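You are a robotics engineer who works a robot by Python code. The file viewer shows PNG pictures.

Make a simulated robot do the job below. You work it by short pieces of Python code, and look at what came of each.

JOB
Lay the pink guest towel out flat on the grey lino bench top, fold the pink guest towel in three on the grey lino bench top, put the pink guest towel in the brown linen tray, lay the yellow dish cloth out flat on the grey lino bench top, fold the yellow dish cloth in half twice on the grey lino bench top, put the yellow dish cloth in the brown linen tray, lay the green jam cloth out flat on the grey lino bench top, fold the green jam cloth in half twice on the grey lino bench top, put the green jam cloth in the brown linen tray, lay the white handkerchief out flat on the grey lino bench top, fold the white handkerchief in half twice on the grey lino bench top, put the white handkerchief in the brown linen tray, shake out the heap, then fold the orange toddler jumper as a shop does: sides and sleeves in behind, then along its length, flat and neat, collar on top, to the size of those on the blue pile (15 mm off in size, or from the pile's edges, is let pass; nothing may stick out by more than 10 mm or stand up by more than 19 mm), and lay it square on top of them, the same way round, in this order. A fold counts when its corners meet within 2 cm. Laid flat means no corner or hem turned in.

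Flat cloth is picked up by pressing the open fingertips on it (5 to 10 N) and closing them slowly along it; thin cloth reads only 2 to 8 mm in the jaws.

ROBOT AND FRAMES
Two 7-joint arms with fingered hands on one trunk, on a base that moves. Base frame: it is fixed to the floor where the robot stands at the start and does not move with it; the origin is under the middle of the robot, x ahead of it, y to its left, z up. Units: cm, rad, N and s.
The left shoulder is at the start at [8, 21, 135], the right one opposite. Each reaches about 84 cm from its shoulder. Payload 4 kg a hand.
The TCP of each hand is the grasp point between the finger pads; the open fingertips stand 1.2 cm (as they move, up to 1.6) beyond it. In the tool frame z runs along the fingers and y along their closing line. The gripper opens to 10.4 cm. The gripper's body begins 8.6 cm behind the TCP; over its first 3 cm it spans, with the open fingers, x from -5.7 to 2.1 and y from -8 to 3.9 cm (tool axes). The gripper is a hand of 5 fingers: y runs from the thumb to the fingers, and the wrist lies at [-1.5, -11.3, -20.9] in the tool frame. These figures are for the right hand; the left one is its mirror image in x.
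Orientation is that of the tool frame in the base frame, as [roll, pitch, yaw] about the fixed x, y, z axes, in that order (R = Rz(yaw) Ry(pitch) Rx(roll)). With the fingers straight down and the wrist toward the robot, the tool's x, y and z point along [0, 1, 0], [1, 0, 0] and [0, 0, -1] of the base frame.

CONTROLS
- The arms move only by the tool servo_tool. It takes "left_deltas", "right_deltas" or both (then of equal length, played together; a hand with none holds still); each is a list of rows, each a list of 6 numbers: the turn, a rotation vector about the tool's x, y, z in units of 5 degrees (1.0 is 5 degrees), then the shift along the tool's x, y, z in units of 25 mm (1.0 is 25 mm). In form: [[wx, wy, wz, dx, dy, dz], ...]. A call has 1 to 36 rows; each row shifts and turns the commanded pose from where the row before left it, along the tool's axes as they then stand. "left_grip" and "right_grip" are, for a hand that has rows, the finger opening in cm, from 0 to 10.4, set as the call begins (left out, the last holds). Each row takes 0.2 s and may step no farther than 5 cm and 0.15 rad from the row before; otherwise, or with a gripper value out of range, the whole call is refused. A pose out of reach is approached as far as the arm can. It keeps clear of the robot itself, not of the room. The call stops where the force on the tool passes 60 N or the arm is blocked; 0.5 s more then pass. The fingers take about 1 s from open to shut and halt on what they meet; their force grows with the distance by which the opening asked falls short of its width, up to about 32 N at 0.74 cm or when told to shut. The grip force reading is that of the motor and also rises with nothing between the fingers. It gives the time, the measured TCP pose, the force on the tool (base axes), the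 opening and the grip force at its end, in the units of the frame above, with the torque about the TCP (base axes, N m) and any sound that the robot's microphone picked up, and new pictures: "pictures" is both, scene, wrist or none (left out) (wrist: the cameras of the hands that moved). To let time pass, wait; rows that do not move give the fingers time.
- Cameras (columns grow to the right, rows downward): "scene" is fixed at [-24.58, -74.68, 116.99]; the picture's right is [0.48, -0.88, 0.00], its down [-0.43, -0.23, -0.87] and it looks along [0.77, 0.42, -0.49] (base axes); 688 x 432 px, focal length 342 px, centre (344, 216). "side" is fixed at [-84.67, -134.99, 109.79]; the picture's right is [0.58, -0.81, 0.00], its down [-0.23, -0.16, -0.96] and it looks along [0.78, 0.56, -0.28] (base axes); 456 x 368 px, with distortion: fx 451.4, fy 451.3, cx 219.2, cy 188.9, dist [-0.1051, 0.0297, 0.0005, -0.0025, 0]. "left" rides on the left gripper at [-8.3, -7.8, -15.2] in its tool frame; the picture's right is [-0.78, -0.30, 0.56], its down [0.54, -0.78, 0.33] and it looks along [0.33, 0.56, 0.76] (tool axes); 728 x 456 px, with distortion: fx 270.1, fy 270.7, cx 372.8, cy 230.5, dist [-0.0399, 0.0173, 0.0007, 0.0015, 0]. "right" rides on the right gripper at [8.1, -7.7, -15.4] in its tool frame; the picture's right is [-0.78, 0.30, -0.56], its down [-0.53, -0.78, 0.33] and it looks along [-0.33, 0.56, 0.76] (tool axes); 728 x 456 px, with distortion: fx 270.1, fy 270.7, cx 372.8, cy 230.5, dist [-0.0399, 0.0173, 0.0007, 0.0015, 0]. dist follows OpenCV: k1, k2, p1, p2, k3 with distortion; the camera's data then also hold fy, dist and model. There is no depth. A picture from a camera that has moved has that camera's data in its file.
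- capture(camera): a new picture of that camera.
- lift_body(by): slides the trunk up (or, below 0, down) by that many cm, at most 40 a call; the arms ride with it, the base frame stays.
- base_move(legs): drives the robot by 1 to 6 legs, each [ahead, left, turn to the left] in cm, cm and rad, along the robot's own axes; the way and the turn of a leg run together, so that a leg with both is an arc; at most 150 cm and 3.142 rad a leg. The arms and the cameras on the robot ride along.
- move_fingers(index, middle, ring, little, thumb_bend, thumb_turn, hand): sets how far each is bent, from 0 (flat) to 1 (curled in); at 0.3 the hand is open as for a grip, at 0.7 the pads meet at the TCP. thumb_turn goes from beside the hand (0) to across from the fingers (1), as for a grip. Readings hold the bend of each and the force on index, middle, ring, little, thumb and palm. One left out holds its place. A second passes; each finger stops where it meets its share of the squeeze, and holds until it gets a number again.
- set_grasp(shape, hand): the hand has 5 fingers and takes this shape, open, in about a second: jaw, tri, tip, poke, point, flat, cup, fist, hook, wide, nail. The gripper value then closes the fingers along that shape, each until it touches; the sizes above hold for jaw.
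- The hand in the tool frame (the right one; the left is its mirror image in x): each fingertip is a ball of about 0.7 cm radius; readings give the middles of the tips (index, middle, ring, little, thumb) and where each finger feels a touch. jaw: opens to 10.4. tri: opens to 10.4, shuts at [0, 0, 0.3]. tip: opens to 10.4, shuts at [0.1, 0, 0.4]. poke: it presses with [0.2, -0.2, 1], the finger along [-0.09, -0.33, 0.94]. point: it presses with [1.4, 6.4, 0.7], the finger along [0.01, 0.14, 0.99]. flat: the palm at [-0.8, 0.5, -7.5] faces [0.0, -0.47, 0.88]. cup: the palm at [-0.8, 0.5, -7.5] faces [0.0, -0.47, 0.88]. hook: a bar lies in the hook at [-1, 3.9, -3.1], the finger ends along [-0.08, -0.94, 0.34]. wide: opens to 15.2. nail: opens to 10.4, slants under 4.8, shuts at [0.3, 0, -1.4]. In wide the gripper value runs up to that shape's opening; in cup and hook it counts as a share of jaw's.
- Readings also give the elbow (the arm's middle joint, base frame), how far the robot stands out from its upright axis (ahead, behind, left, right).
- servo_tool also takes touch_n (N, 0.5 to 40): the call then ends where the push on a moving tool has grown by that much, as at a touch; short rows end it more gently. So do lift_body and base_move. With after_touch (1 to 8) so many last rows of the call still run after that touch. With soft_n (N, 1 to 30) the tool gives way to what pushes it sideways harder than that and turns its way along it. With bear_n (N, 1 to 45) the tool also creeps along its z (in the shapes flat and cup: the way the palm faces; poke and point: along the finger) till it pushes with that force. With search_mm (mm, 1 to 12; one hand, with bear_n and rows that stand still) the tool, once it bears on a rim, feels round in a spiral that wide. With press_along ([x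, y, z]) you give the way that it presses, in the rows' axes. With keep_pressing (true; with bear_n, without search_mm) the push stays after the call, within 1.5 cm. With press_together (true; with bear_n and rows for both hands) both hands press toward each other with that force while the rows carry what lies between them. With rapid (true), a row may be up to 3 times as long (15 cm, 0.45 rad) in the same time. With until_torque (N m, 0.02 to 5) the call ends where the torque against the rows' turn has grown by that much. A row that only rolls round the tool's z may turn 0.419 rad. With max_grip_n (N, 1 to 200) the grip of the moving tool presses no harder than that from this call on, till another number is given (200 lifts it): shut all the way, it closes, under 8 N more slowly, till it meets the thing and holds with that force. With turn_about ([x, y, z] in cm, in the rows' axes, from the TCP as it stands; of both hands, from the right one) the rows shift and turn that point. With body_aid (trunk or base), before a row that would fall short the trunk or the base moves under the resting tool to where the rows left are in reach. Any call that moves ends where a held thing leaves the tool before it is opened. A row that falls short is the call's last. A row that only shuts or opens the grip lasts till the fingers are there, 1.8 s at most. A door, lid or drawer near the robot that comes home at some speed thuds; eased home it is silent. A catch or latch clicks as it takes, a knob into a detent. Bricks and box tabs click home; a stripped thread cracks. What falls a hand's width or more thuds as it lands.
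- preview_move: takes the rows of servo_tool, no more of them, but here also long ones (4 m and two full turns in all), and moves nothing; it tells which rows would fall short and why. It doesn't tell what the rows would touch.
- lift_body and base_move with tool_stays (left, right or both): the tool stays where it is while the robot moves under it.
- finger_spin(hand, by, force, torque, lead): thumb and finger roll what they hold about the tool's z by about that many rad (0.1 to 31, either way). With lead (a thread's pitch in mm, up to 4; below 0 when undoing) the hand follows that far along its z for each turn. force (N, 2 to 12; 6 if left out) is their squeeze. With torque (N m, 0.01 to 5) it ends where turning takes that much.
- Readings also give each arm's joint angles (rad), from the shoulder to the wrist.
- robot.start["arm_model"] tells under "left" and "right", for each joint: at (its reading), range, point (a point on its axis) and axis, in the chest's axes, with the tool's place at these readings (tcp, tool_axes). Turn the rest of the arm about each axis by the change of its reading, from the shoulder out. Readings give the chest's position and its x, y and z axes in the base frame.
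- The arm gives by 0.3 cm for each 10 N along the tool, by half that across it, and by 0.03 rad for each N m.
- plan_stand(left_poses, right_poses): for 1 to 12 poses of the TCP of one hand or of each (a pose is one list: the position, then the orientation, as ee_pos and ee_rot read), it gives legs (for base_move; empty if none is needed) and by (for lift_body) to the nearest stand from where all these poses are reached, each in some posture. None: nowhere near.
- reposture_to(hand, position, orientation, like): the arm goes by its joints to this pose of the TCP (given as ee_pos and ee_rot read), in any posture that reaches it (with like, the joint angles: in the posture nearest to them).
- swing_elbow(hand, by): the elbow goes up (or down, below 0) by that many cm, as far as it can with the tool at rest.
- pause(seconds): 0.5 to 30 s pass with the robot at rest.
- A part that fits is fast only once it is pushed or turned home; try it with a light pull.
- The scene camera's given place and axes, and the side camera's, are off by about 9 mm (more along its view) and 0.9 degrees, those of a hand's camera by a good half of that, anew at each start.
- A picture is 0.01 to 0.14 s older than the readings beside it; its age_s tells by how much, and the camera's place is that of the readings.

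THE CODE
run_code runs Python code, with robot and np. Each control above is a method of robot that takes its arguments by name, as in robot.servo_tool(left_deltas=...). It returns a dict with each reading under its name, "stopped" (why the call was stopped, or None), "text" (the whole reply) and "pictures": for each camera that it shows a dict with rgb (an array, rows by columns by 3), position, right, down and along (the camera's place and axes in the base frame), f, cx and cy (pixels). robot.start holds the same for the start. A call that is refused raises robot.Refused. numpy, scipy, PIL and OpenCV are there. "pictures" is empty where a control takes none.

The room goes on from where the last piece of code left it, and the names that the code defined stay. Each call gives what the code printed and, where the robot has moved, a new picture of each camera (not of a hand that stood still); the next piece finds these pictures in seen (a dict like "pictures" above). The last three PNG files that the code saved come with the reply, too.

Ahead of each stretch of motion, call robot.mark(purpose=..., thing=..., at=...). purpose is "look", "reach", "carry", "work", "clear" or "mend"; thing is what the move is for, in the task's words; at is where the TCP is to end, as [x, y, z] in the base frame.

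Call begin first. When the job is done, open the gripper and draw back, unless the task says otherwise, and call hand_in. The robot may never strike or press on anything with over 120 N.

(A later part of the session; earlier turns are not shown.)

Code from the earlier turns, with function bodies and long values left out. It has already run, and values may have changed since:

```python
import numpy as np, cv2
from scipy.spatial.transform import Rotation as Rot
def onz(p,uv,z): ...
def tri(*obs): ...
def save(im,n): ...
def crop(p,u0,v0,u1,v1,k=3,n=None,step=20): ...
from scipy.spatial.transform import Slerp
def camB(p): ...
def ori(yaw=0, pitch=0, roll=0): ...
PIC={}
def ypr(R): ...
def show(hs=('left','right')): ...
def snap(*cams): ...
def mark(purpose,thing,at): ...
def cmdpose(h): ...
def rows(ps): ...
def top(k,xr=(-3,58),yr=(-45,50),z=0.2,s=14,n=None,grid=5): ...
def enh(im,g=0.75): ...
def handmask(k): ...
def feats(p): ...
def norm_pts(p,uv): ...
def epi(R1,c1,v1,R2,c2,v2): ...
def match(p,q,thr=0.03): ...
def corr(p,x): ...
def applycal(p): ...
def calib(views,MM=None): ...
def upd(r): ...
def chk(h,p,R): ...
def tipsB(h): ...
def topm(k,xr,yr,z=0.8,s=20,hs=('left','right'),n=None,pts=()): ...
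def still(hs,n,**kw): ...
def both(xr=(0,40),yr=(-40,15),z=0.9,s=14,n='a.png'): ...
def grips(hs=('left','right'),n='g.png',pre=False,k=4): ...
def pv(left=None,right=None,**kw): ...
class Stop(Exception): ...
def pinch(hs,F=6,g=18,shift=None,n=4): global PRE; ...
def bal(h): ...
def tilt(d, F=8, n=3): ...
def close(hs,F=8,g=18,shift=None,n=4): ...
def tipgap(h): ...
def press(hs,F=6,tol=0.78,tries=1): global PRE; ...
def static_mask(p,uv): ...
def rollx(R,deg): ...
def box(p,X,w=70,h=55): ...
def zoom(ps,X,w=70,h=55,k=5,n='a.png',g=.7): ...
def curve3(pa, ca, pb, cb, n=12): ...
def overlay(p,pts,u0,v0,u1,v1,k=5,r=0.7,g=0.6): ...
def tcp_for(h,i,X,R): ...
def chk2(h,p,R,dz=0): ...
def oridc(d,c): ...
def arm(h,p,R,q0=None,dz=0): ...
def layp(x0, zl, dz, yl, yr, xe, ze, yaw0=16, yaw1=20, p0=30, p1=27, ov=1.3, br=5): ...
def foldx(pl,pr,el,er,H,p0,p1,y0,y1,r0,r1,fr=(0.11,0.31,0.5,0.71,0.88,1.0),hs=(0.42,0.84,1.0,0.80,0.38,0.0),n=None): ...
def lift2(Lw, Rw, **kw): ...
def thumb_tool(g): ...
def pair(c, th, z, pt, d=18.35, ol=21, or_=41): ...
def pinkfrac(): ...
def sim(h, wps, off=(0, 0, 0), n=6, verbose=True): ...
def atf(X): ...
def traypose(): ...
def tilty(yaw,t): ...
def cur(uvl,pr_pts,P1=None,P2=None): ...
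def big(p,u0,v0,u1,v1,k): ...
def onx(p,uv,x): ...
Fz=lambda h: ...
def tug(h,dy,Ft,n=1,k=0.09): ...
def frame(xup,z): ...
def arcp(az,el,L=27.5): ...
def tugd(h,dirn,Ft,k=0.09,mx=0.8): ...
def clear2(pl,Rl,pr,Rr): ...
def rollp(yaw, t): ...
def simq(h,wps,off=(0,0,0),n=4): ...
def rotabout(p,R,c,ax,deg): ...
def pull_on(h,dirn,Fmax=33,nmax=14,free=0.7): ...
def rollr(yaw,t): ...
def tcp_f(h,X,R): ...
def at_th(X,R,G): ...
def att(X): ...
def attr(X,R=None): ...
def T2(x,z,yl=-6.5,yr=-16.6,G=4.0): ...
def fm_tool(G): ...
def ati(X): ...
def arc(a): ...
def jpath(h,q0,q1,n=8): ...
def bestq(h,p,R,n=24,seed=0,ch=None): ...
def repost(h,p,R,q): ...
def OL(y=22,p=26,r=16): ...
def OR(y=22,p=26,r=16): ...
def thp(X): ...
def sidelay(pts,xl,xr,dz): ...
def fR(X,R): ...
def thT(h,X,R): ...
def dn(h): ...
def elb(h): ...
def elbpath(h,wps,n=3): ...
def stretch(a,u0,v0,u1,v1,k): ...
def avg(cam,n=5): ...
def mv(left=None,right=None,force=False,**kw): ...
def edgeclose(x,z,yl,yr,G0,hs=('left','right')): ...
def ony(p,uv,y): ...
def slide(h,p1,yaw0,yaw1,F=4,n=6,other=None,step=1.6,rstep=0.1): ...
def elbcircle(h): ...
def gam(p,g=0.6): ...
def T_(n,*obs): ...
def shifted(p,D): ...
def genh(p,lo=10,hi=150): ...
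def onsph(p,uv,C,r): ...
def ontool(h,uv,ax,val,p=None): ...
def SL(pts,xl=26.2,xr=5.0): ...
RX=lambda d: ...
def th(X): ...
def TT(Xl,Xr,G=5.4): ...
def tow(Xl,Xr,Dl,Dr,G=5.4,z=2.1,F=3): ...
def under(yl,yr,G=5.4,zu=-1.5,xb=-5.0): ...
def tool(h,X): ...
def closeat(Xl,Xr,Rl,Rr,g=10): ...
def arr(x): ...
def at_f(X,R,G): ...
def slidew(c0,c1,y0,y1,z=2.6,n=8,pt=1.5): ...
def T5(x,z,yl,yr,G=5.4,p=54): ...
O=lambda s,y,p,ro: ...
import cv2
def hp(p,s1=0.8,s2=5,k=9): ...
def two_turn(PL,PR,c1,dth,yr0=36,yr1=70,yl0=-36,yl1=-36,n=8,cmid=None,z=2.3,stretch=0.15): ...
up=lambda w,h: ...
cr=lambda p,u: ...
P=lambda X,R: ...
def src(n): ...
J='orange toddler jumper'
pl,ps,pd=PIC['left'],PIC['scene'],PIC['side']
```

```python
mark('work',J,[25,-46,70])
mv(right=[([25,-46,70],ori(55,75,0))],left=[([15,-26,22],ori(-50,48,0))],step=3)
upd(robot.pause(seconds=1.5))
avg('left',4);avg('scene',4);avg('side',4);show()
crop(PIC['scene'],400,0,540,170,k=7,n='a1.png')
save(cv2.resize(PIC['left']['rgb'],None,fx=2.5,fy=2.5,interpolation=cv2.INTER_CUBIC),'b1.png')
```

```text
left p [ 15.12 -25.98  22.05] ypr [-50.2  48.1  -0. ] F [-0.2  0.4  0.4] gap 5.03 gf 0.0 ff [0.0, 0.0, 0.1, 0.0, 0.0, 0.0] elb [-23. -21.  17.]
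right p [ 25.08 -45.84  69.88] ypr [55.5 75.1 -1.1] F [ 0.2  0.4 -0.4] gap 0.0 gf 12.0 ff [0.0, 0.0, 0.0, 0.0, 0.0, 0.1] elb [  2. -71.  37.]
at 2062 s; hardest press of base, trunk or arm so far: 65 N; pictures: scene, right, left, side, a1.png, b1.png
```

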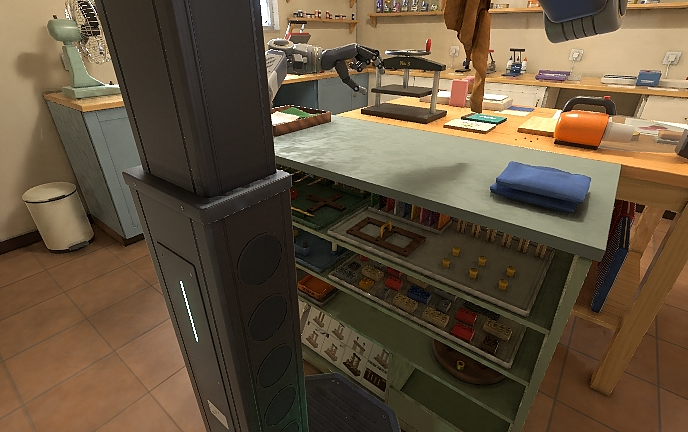

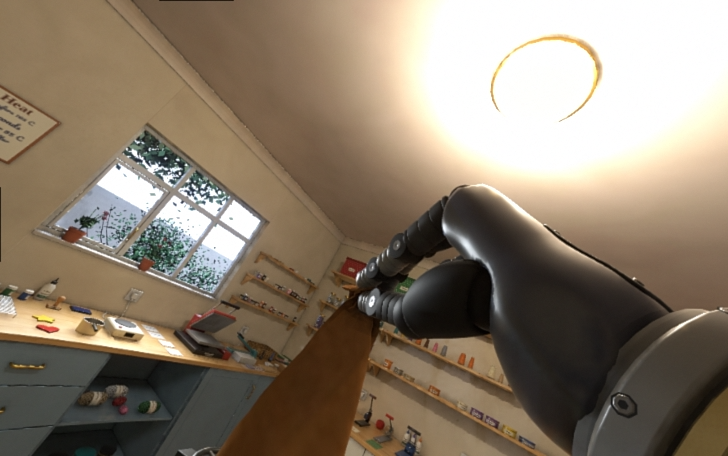

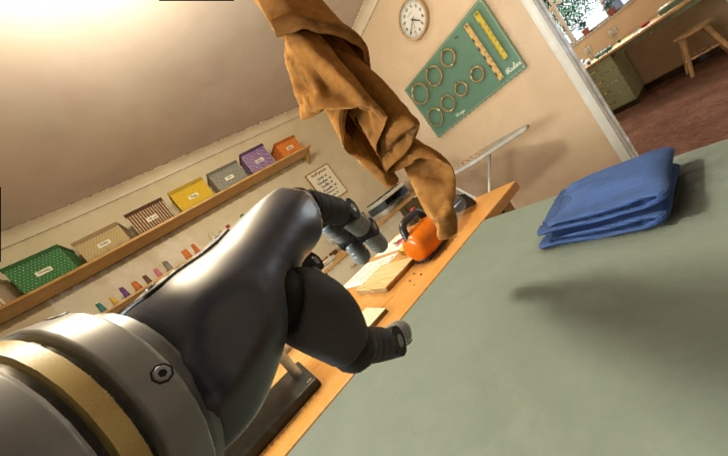

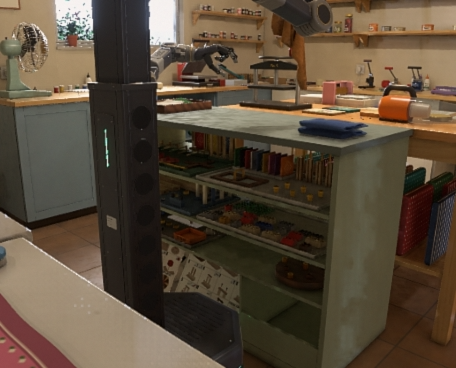

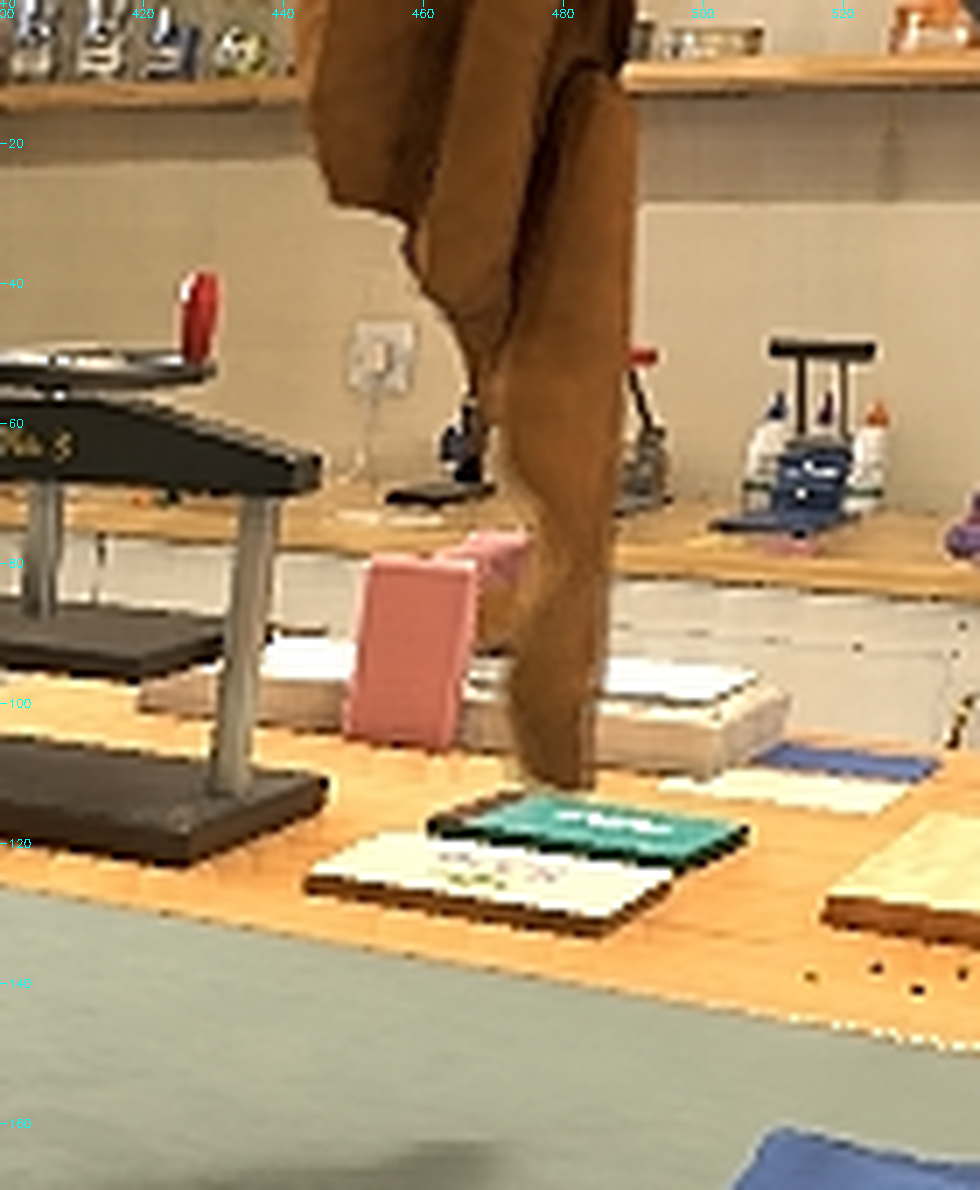

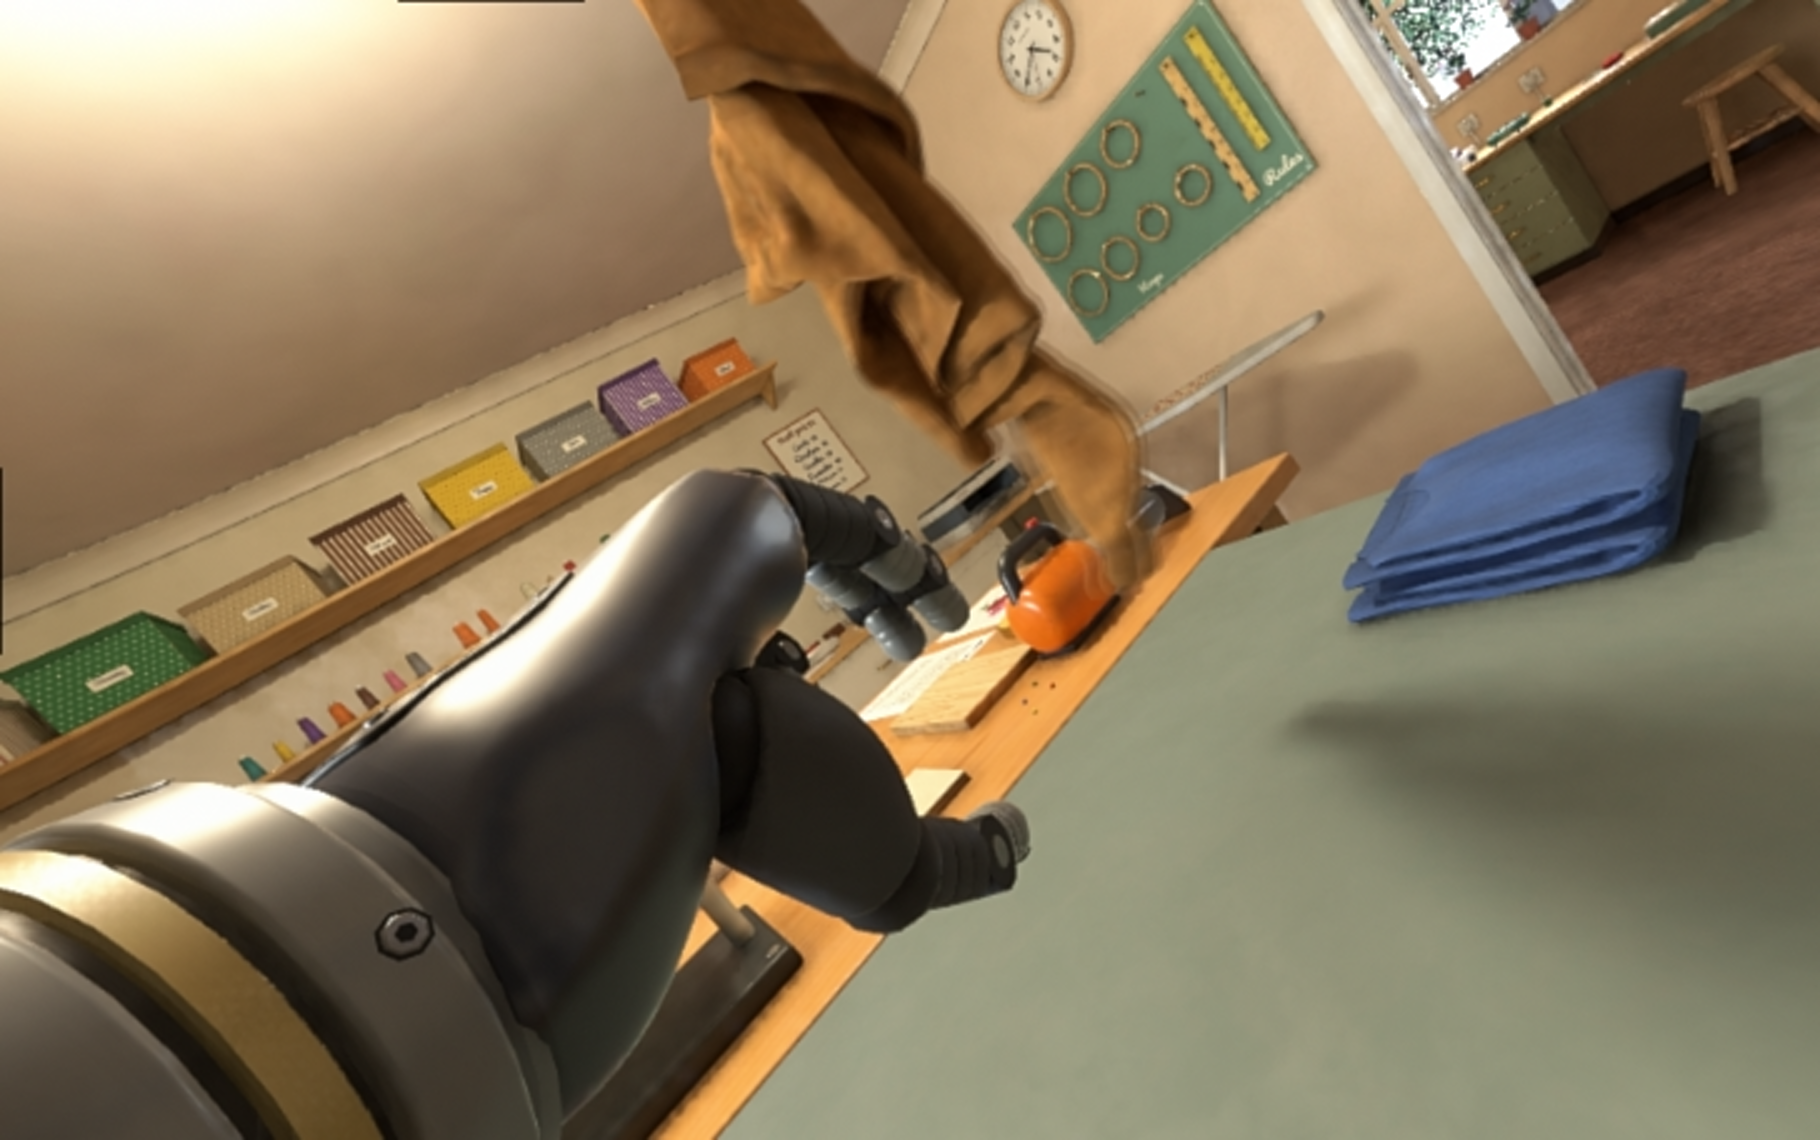

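```python
upd(robot.pause(seconds=2))
avg('left',3);snap('scene','side')
crop(gam(PIC['left'],0.8),245,0,425,135,k=10,n='a1.png')
crop(gam(PIC['left'],0.8),320,100,480,250,k=9,n='b1.png')
```

```text
at 2064 s; hardest press of base, trunk or arm so far: 65 N; pictures: scene, side, a1.png, b1.png
```

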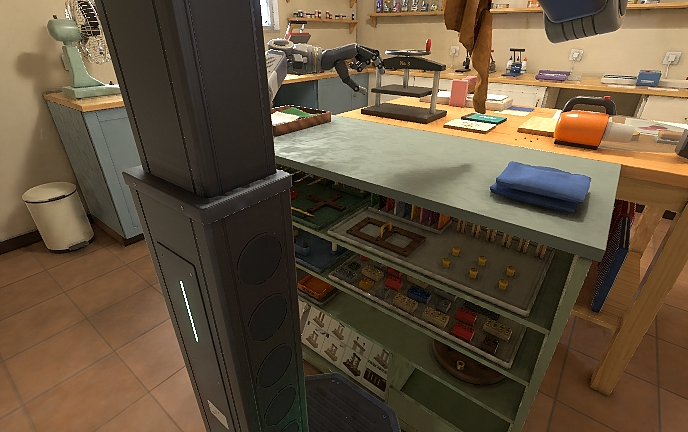

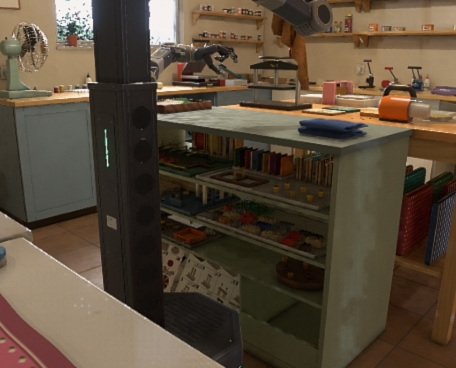

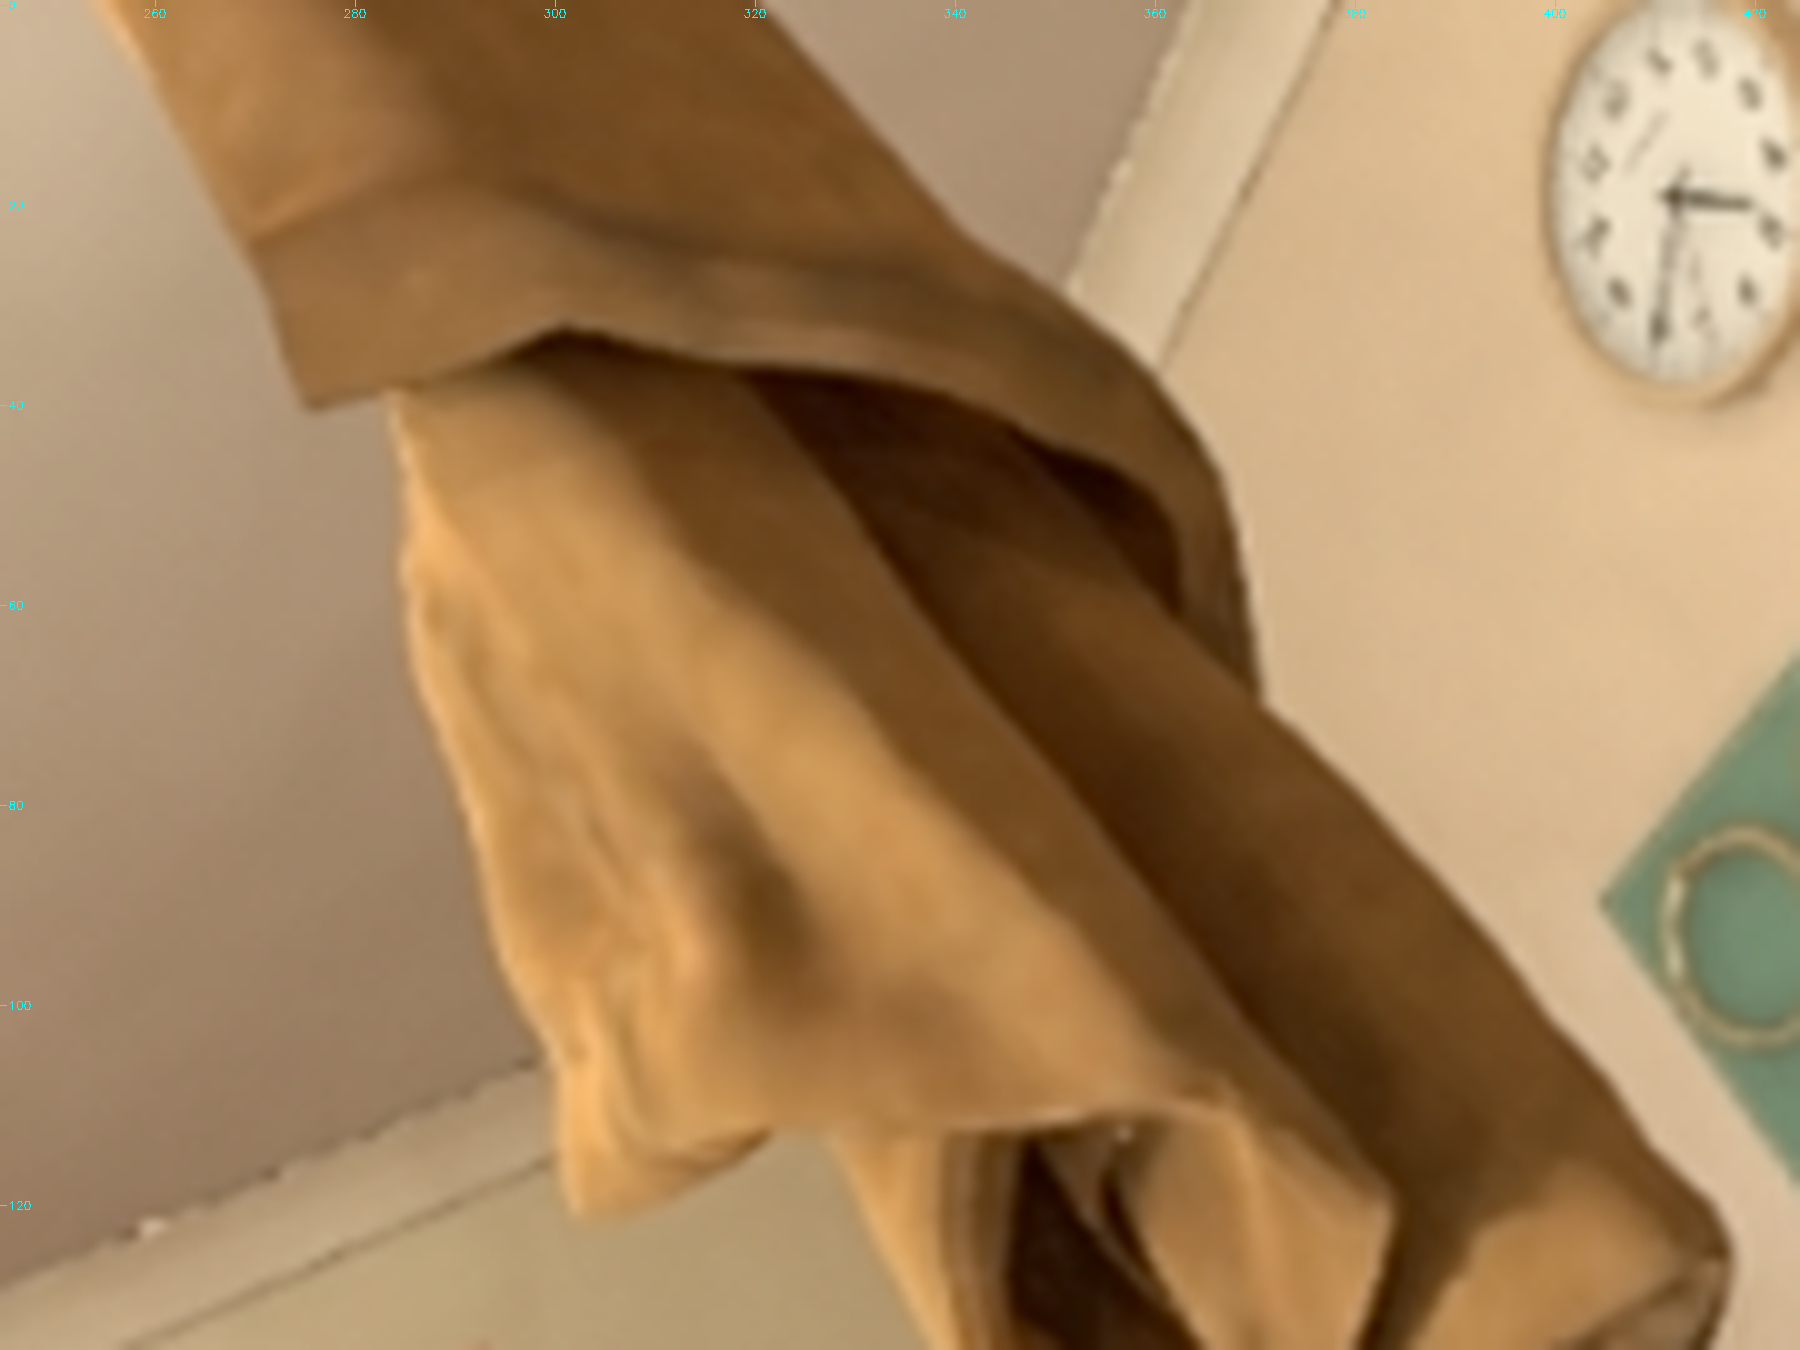

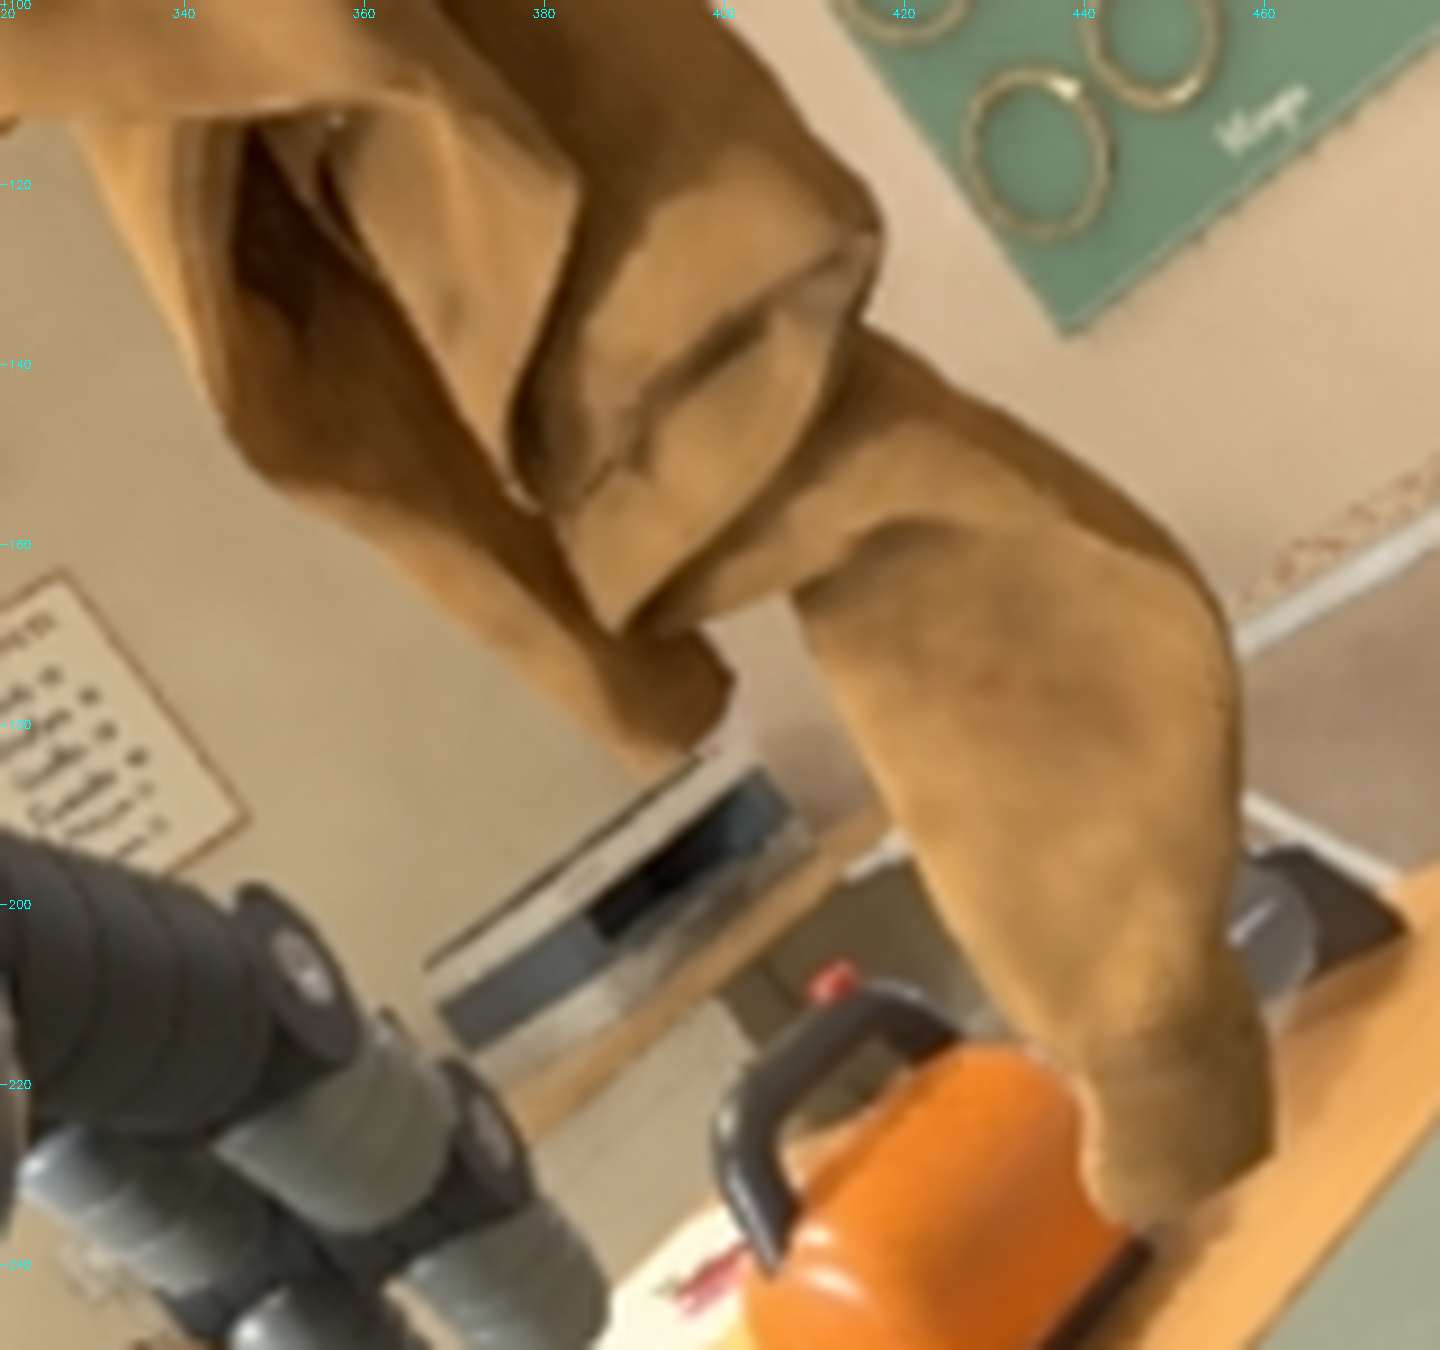

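```python
a=avg('left',14)
def clahe(a,box,k=10,sig=6,g=3.0):
    u0,v0,u1,v1=box; l=np.log(a[...,0]*0.6+a[...,1]*0.4+3).astype(np.float32)
    d=l-cv2.GaussianBlur(l,(0,0),sig); d=cv2.resize(d[v0:v1,u0:u1],None,fx=k,fy=k,interpolation=cv2.INTER_CUBIC)
    return np.repeat(np.clip(128+d*128*g,0,255).astype(np.uint8)[...,None],3,2)
save(clahe(a,(245,0,395,100),k=12,sig=3,g=8),'a1.png')
save(clahe(a,(290,90,470,240),k=9,sig=3,g=7),'b1.png')
```

```text
at 2064 s; hardest press of base, trunk or arm so far: 65 N; pictures: a1.png, b1.png
```

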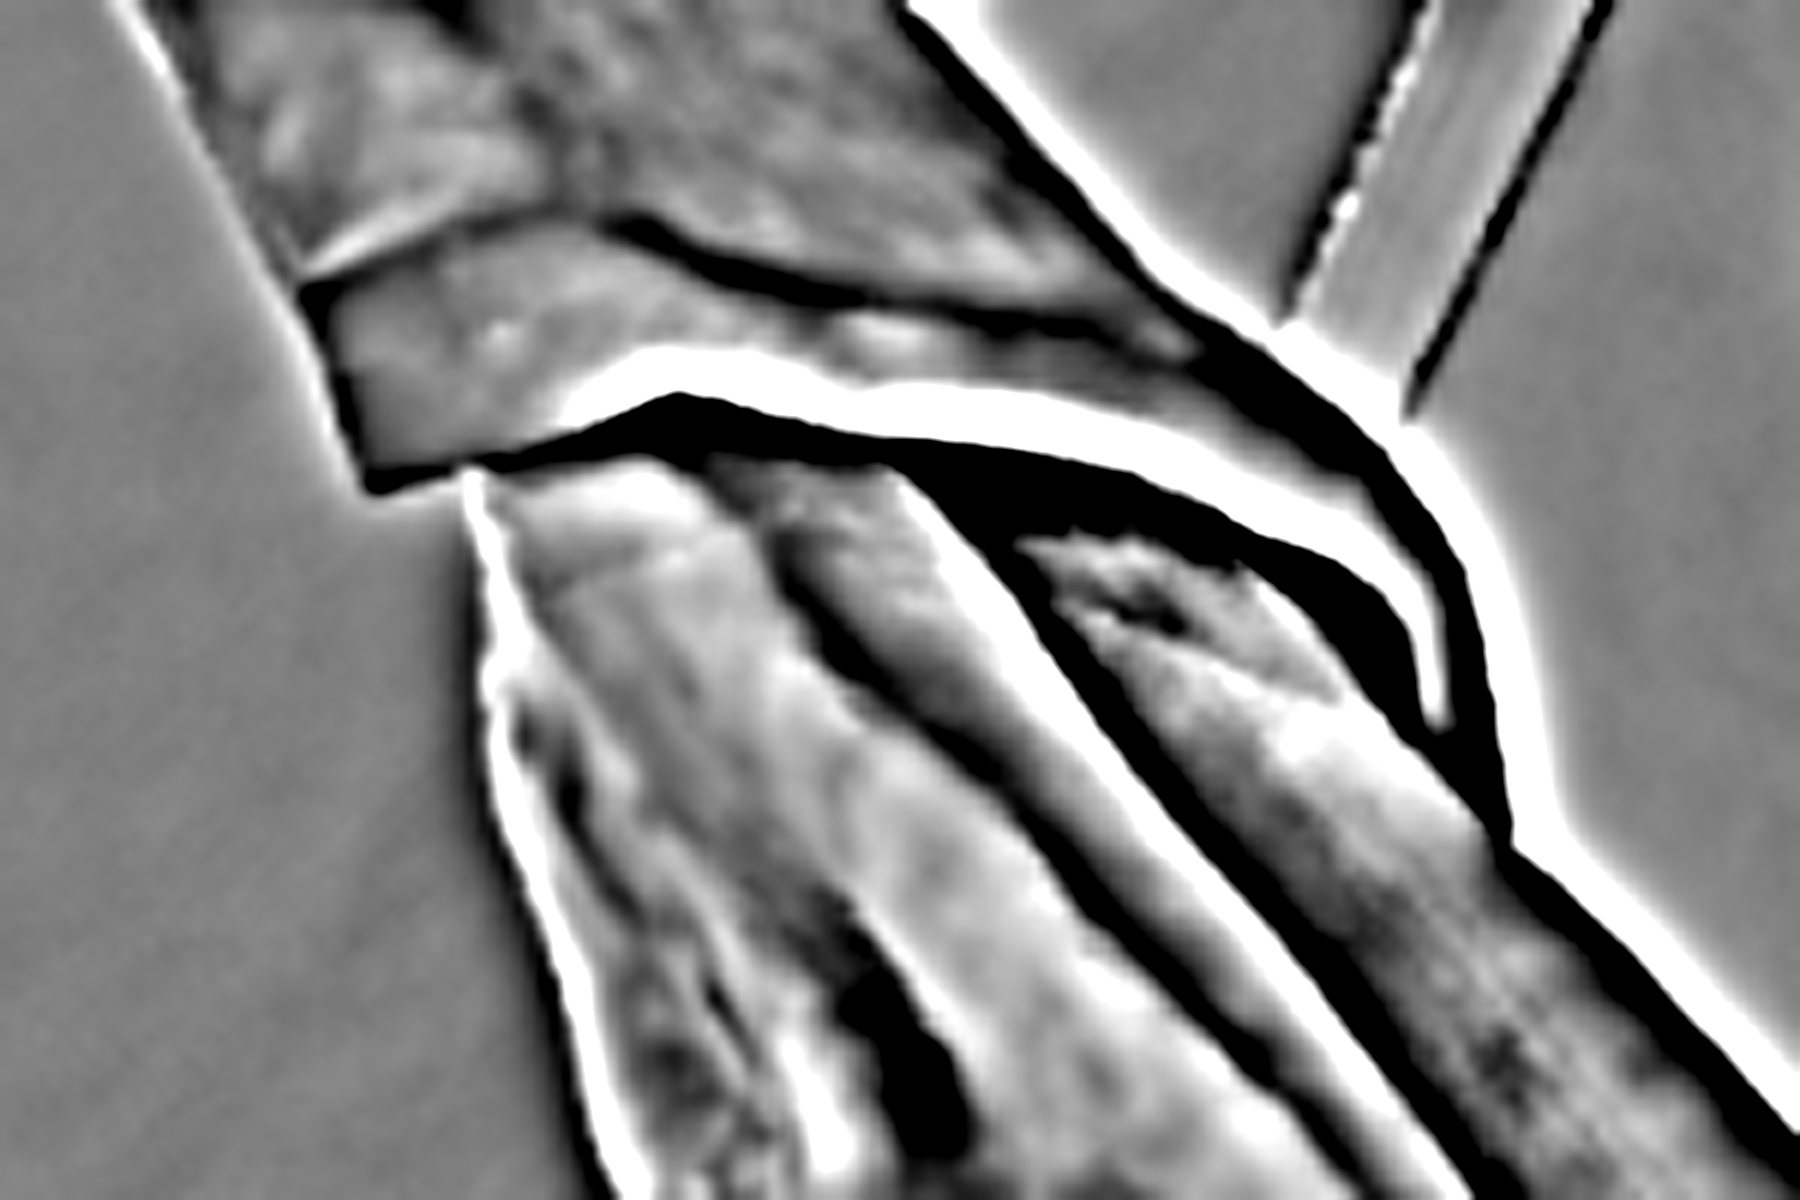

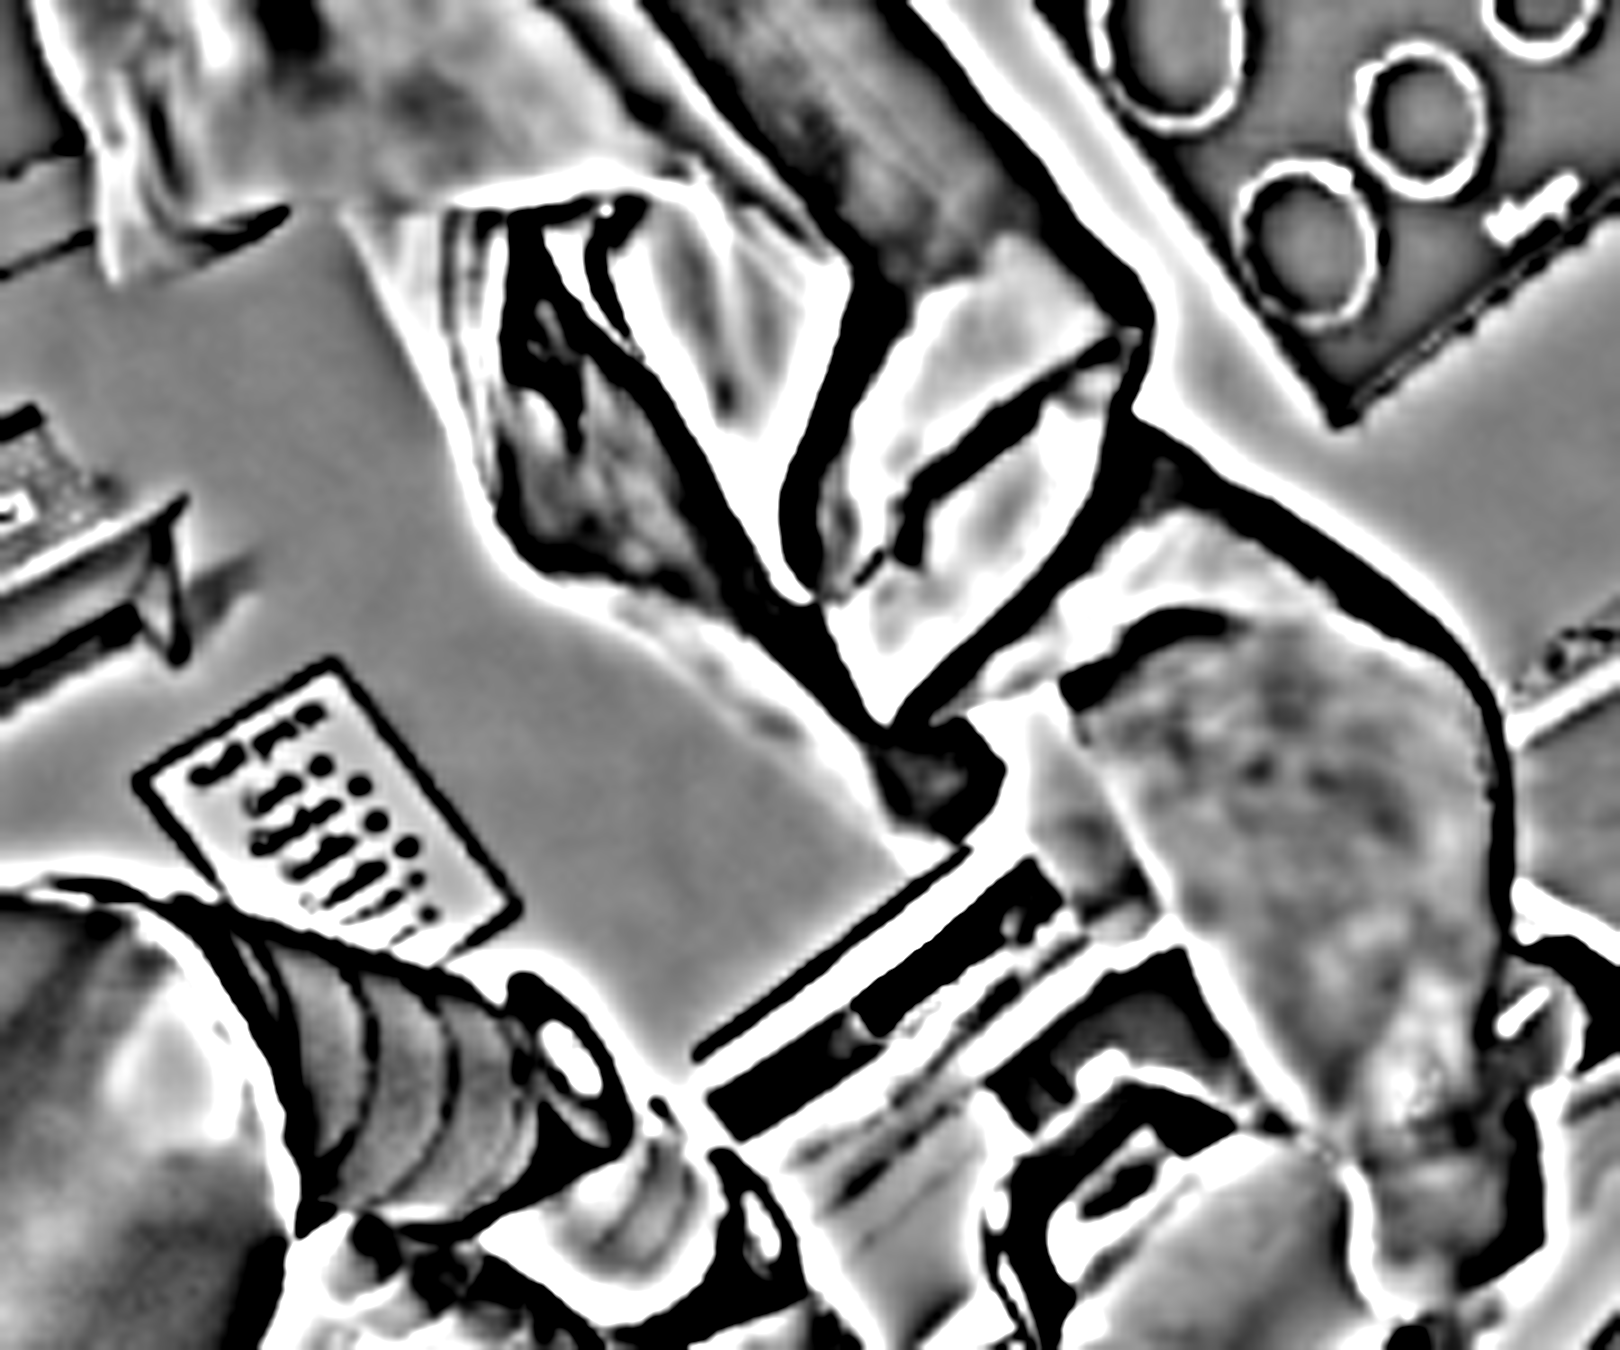

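```python
avg('left',3);avg('scene',4);avg('side',4)
pl,ps,pd=PIC['left'],PIC['scene'],PIC['side']
crop(ps,455,60,505,125,k=12,n='a1.png',step=10); crop(pl,415,190,475,250,k=12,n='b1.png',step=10)
print(tri((pl,(451,231)),(ps,(479.5,112))))
Rc=rollp(12,75)
for X in ([24,-47,13.5],):
    W=[([20,-33,16],rollp(-10,45)),(np.array(X)+[-1,7,1],Rc),(X,Rc)]
    print(pv(left=W)); print(elbpath('left',W).round(0))
```

```text
(array([ 31.26207082, -50.03592649,  13.46435515]), [0.87, 0.87])
True
[[ 12.  23. -30.]
 [ 14.  24. -29.]
 [ 18.  24. -28.]
 [ 16.  23. -29.]
 [ 13.  22. -30.]
 [ 12.  21. -30.]
 [ 12.  21. -30.]
 [ 12.  21. -30.]
 [ 13.  21. -30.]]
at 2064 s; hardest press of base, trunk or arm so far: 65 N; pictures: scene, side, a1.png, b1.png
```

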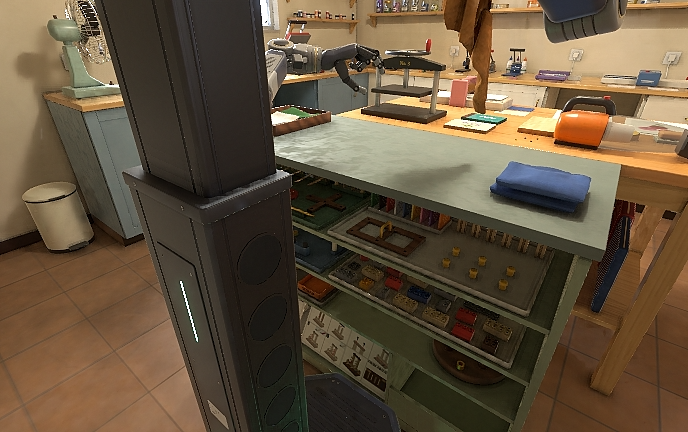

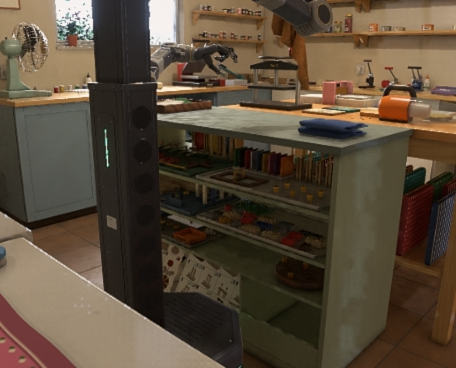

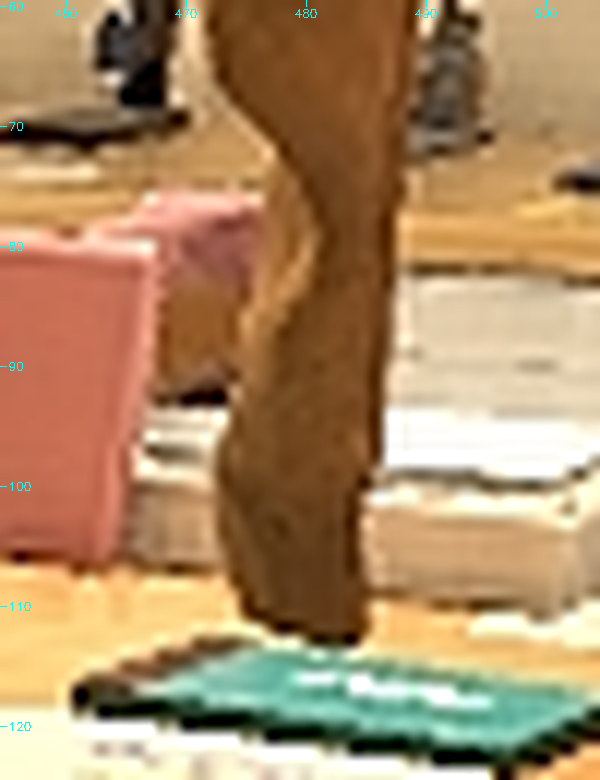

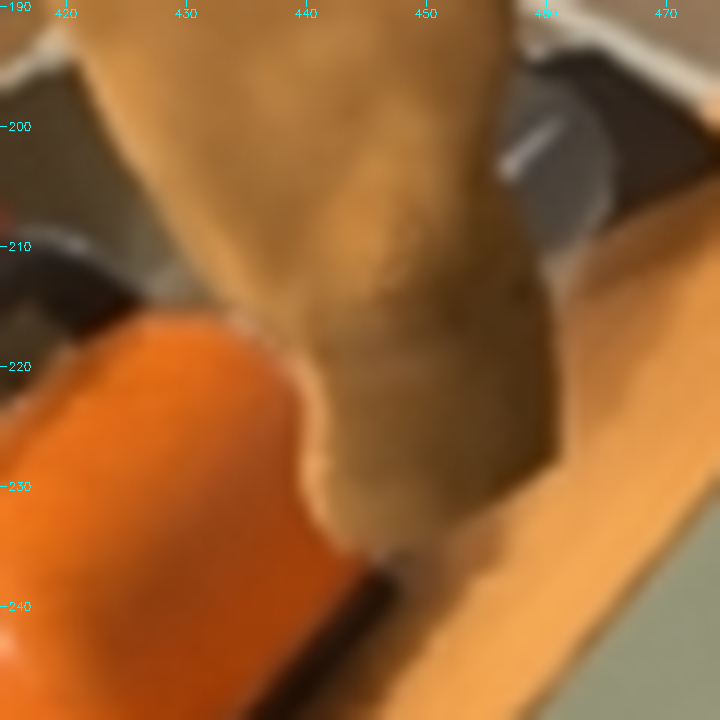

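```python
J_L1=PIC['left']
mark('reach',J,[31,-50,16.5])
Rc=rollp(10,72)
mv(left=[([22,-32,18],rollp(-18,42)@Rot.from_euler('x',-18,degrees=True).as_matrix()) if False else ([22,-33,18.5],Slerp([0,1],Rot.from_matrix([cmdpose('left')[1],Rc]))(0.55).as_matrix()),([29.5,-42,17.2],Rc)],lg=7)
avg('left',3);snap('scene');show()
save(cv2.resize(PIC['left']['rgb'],None,fx=2,fy=2,interpolation=cv2.INTER_CUBIC),'a1.png')
```

```text
left p [ 29.42 -42.02  16.97] ypr [  9.9  -0.1 -72. ] F [-0.6 -1.   0.8] gap 6.88 gf 0.0 ff [0.0, 0.0, 0.1, 0.0, 0.0, 0.1] elb [-15. -21.  19.]
right p [ 25.07 -45.86  69.88] ypr [55.7 75.  -1.1] F [-0.7  0.1 -0.4] gap 0.0 gf 11.4 ff [0.0, 0.0, 0.0, 0.0, 0.0, 0.0] elb [  2. -71.  37.]
at 2067 s; hardest press of base, trunk or arm so far: 65 N; pictures: scene, left, side, a1.png
```

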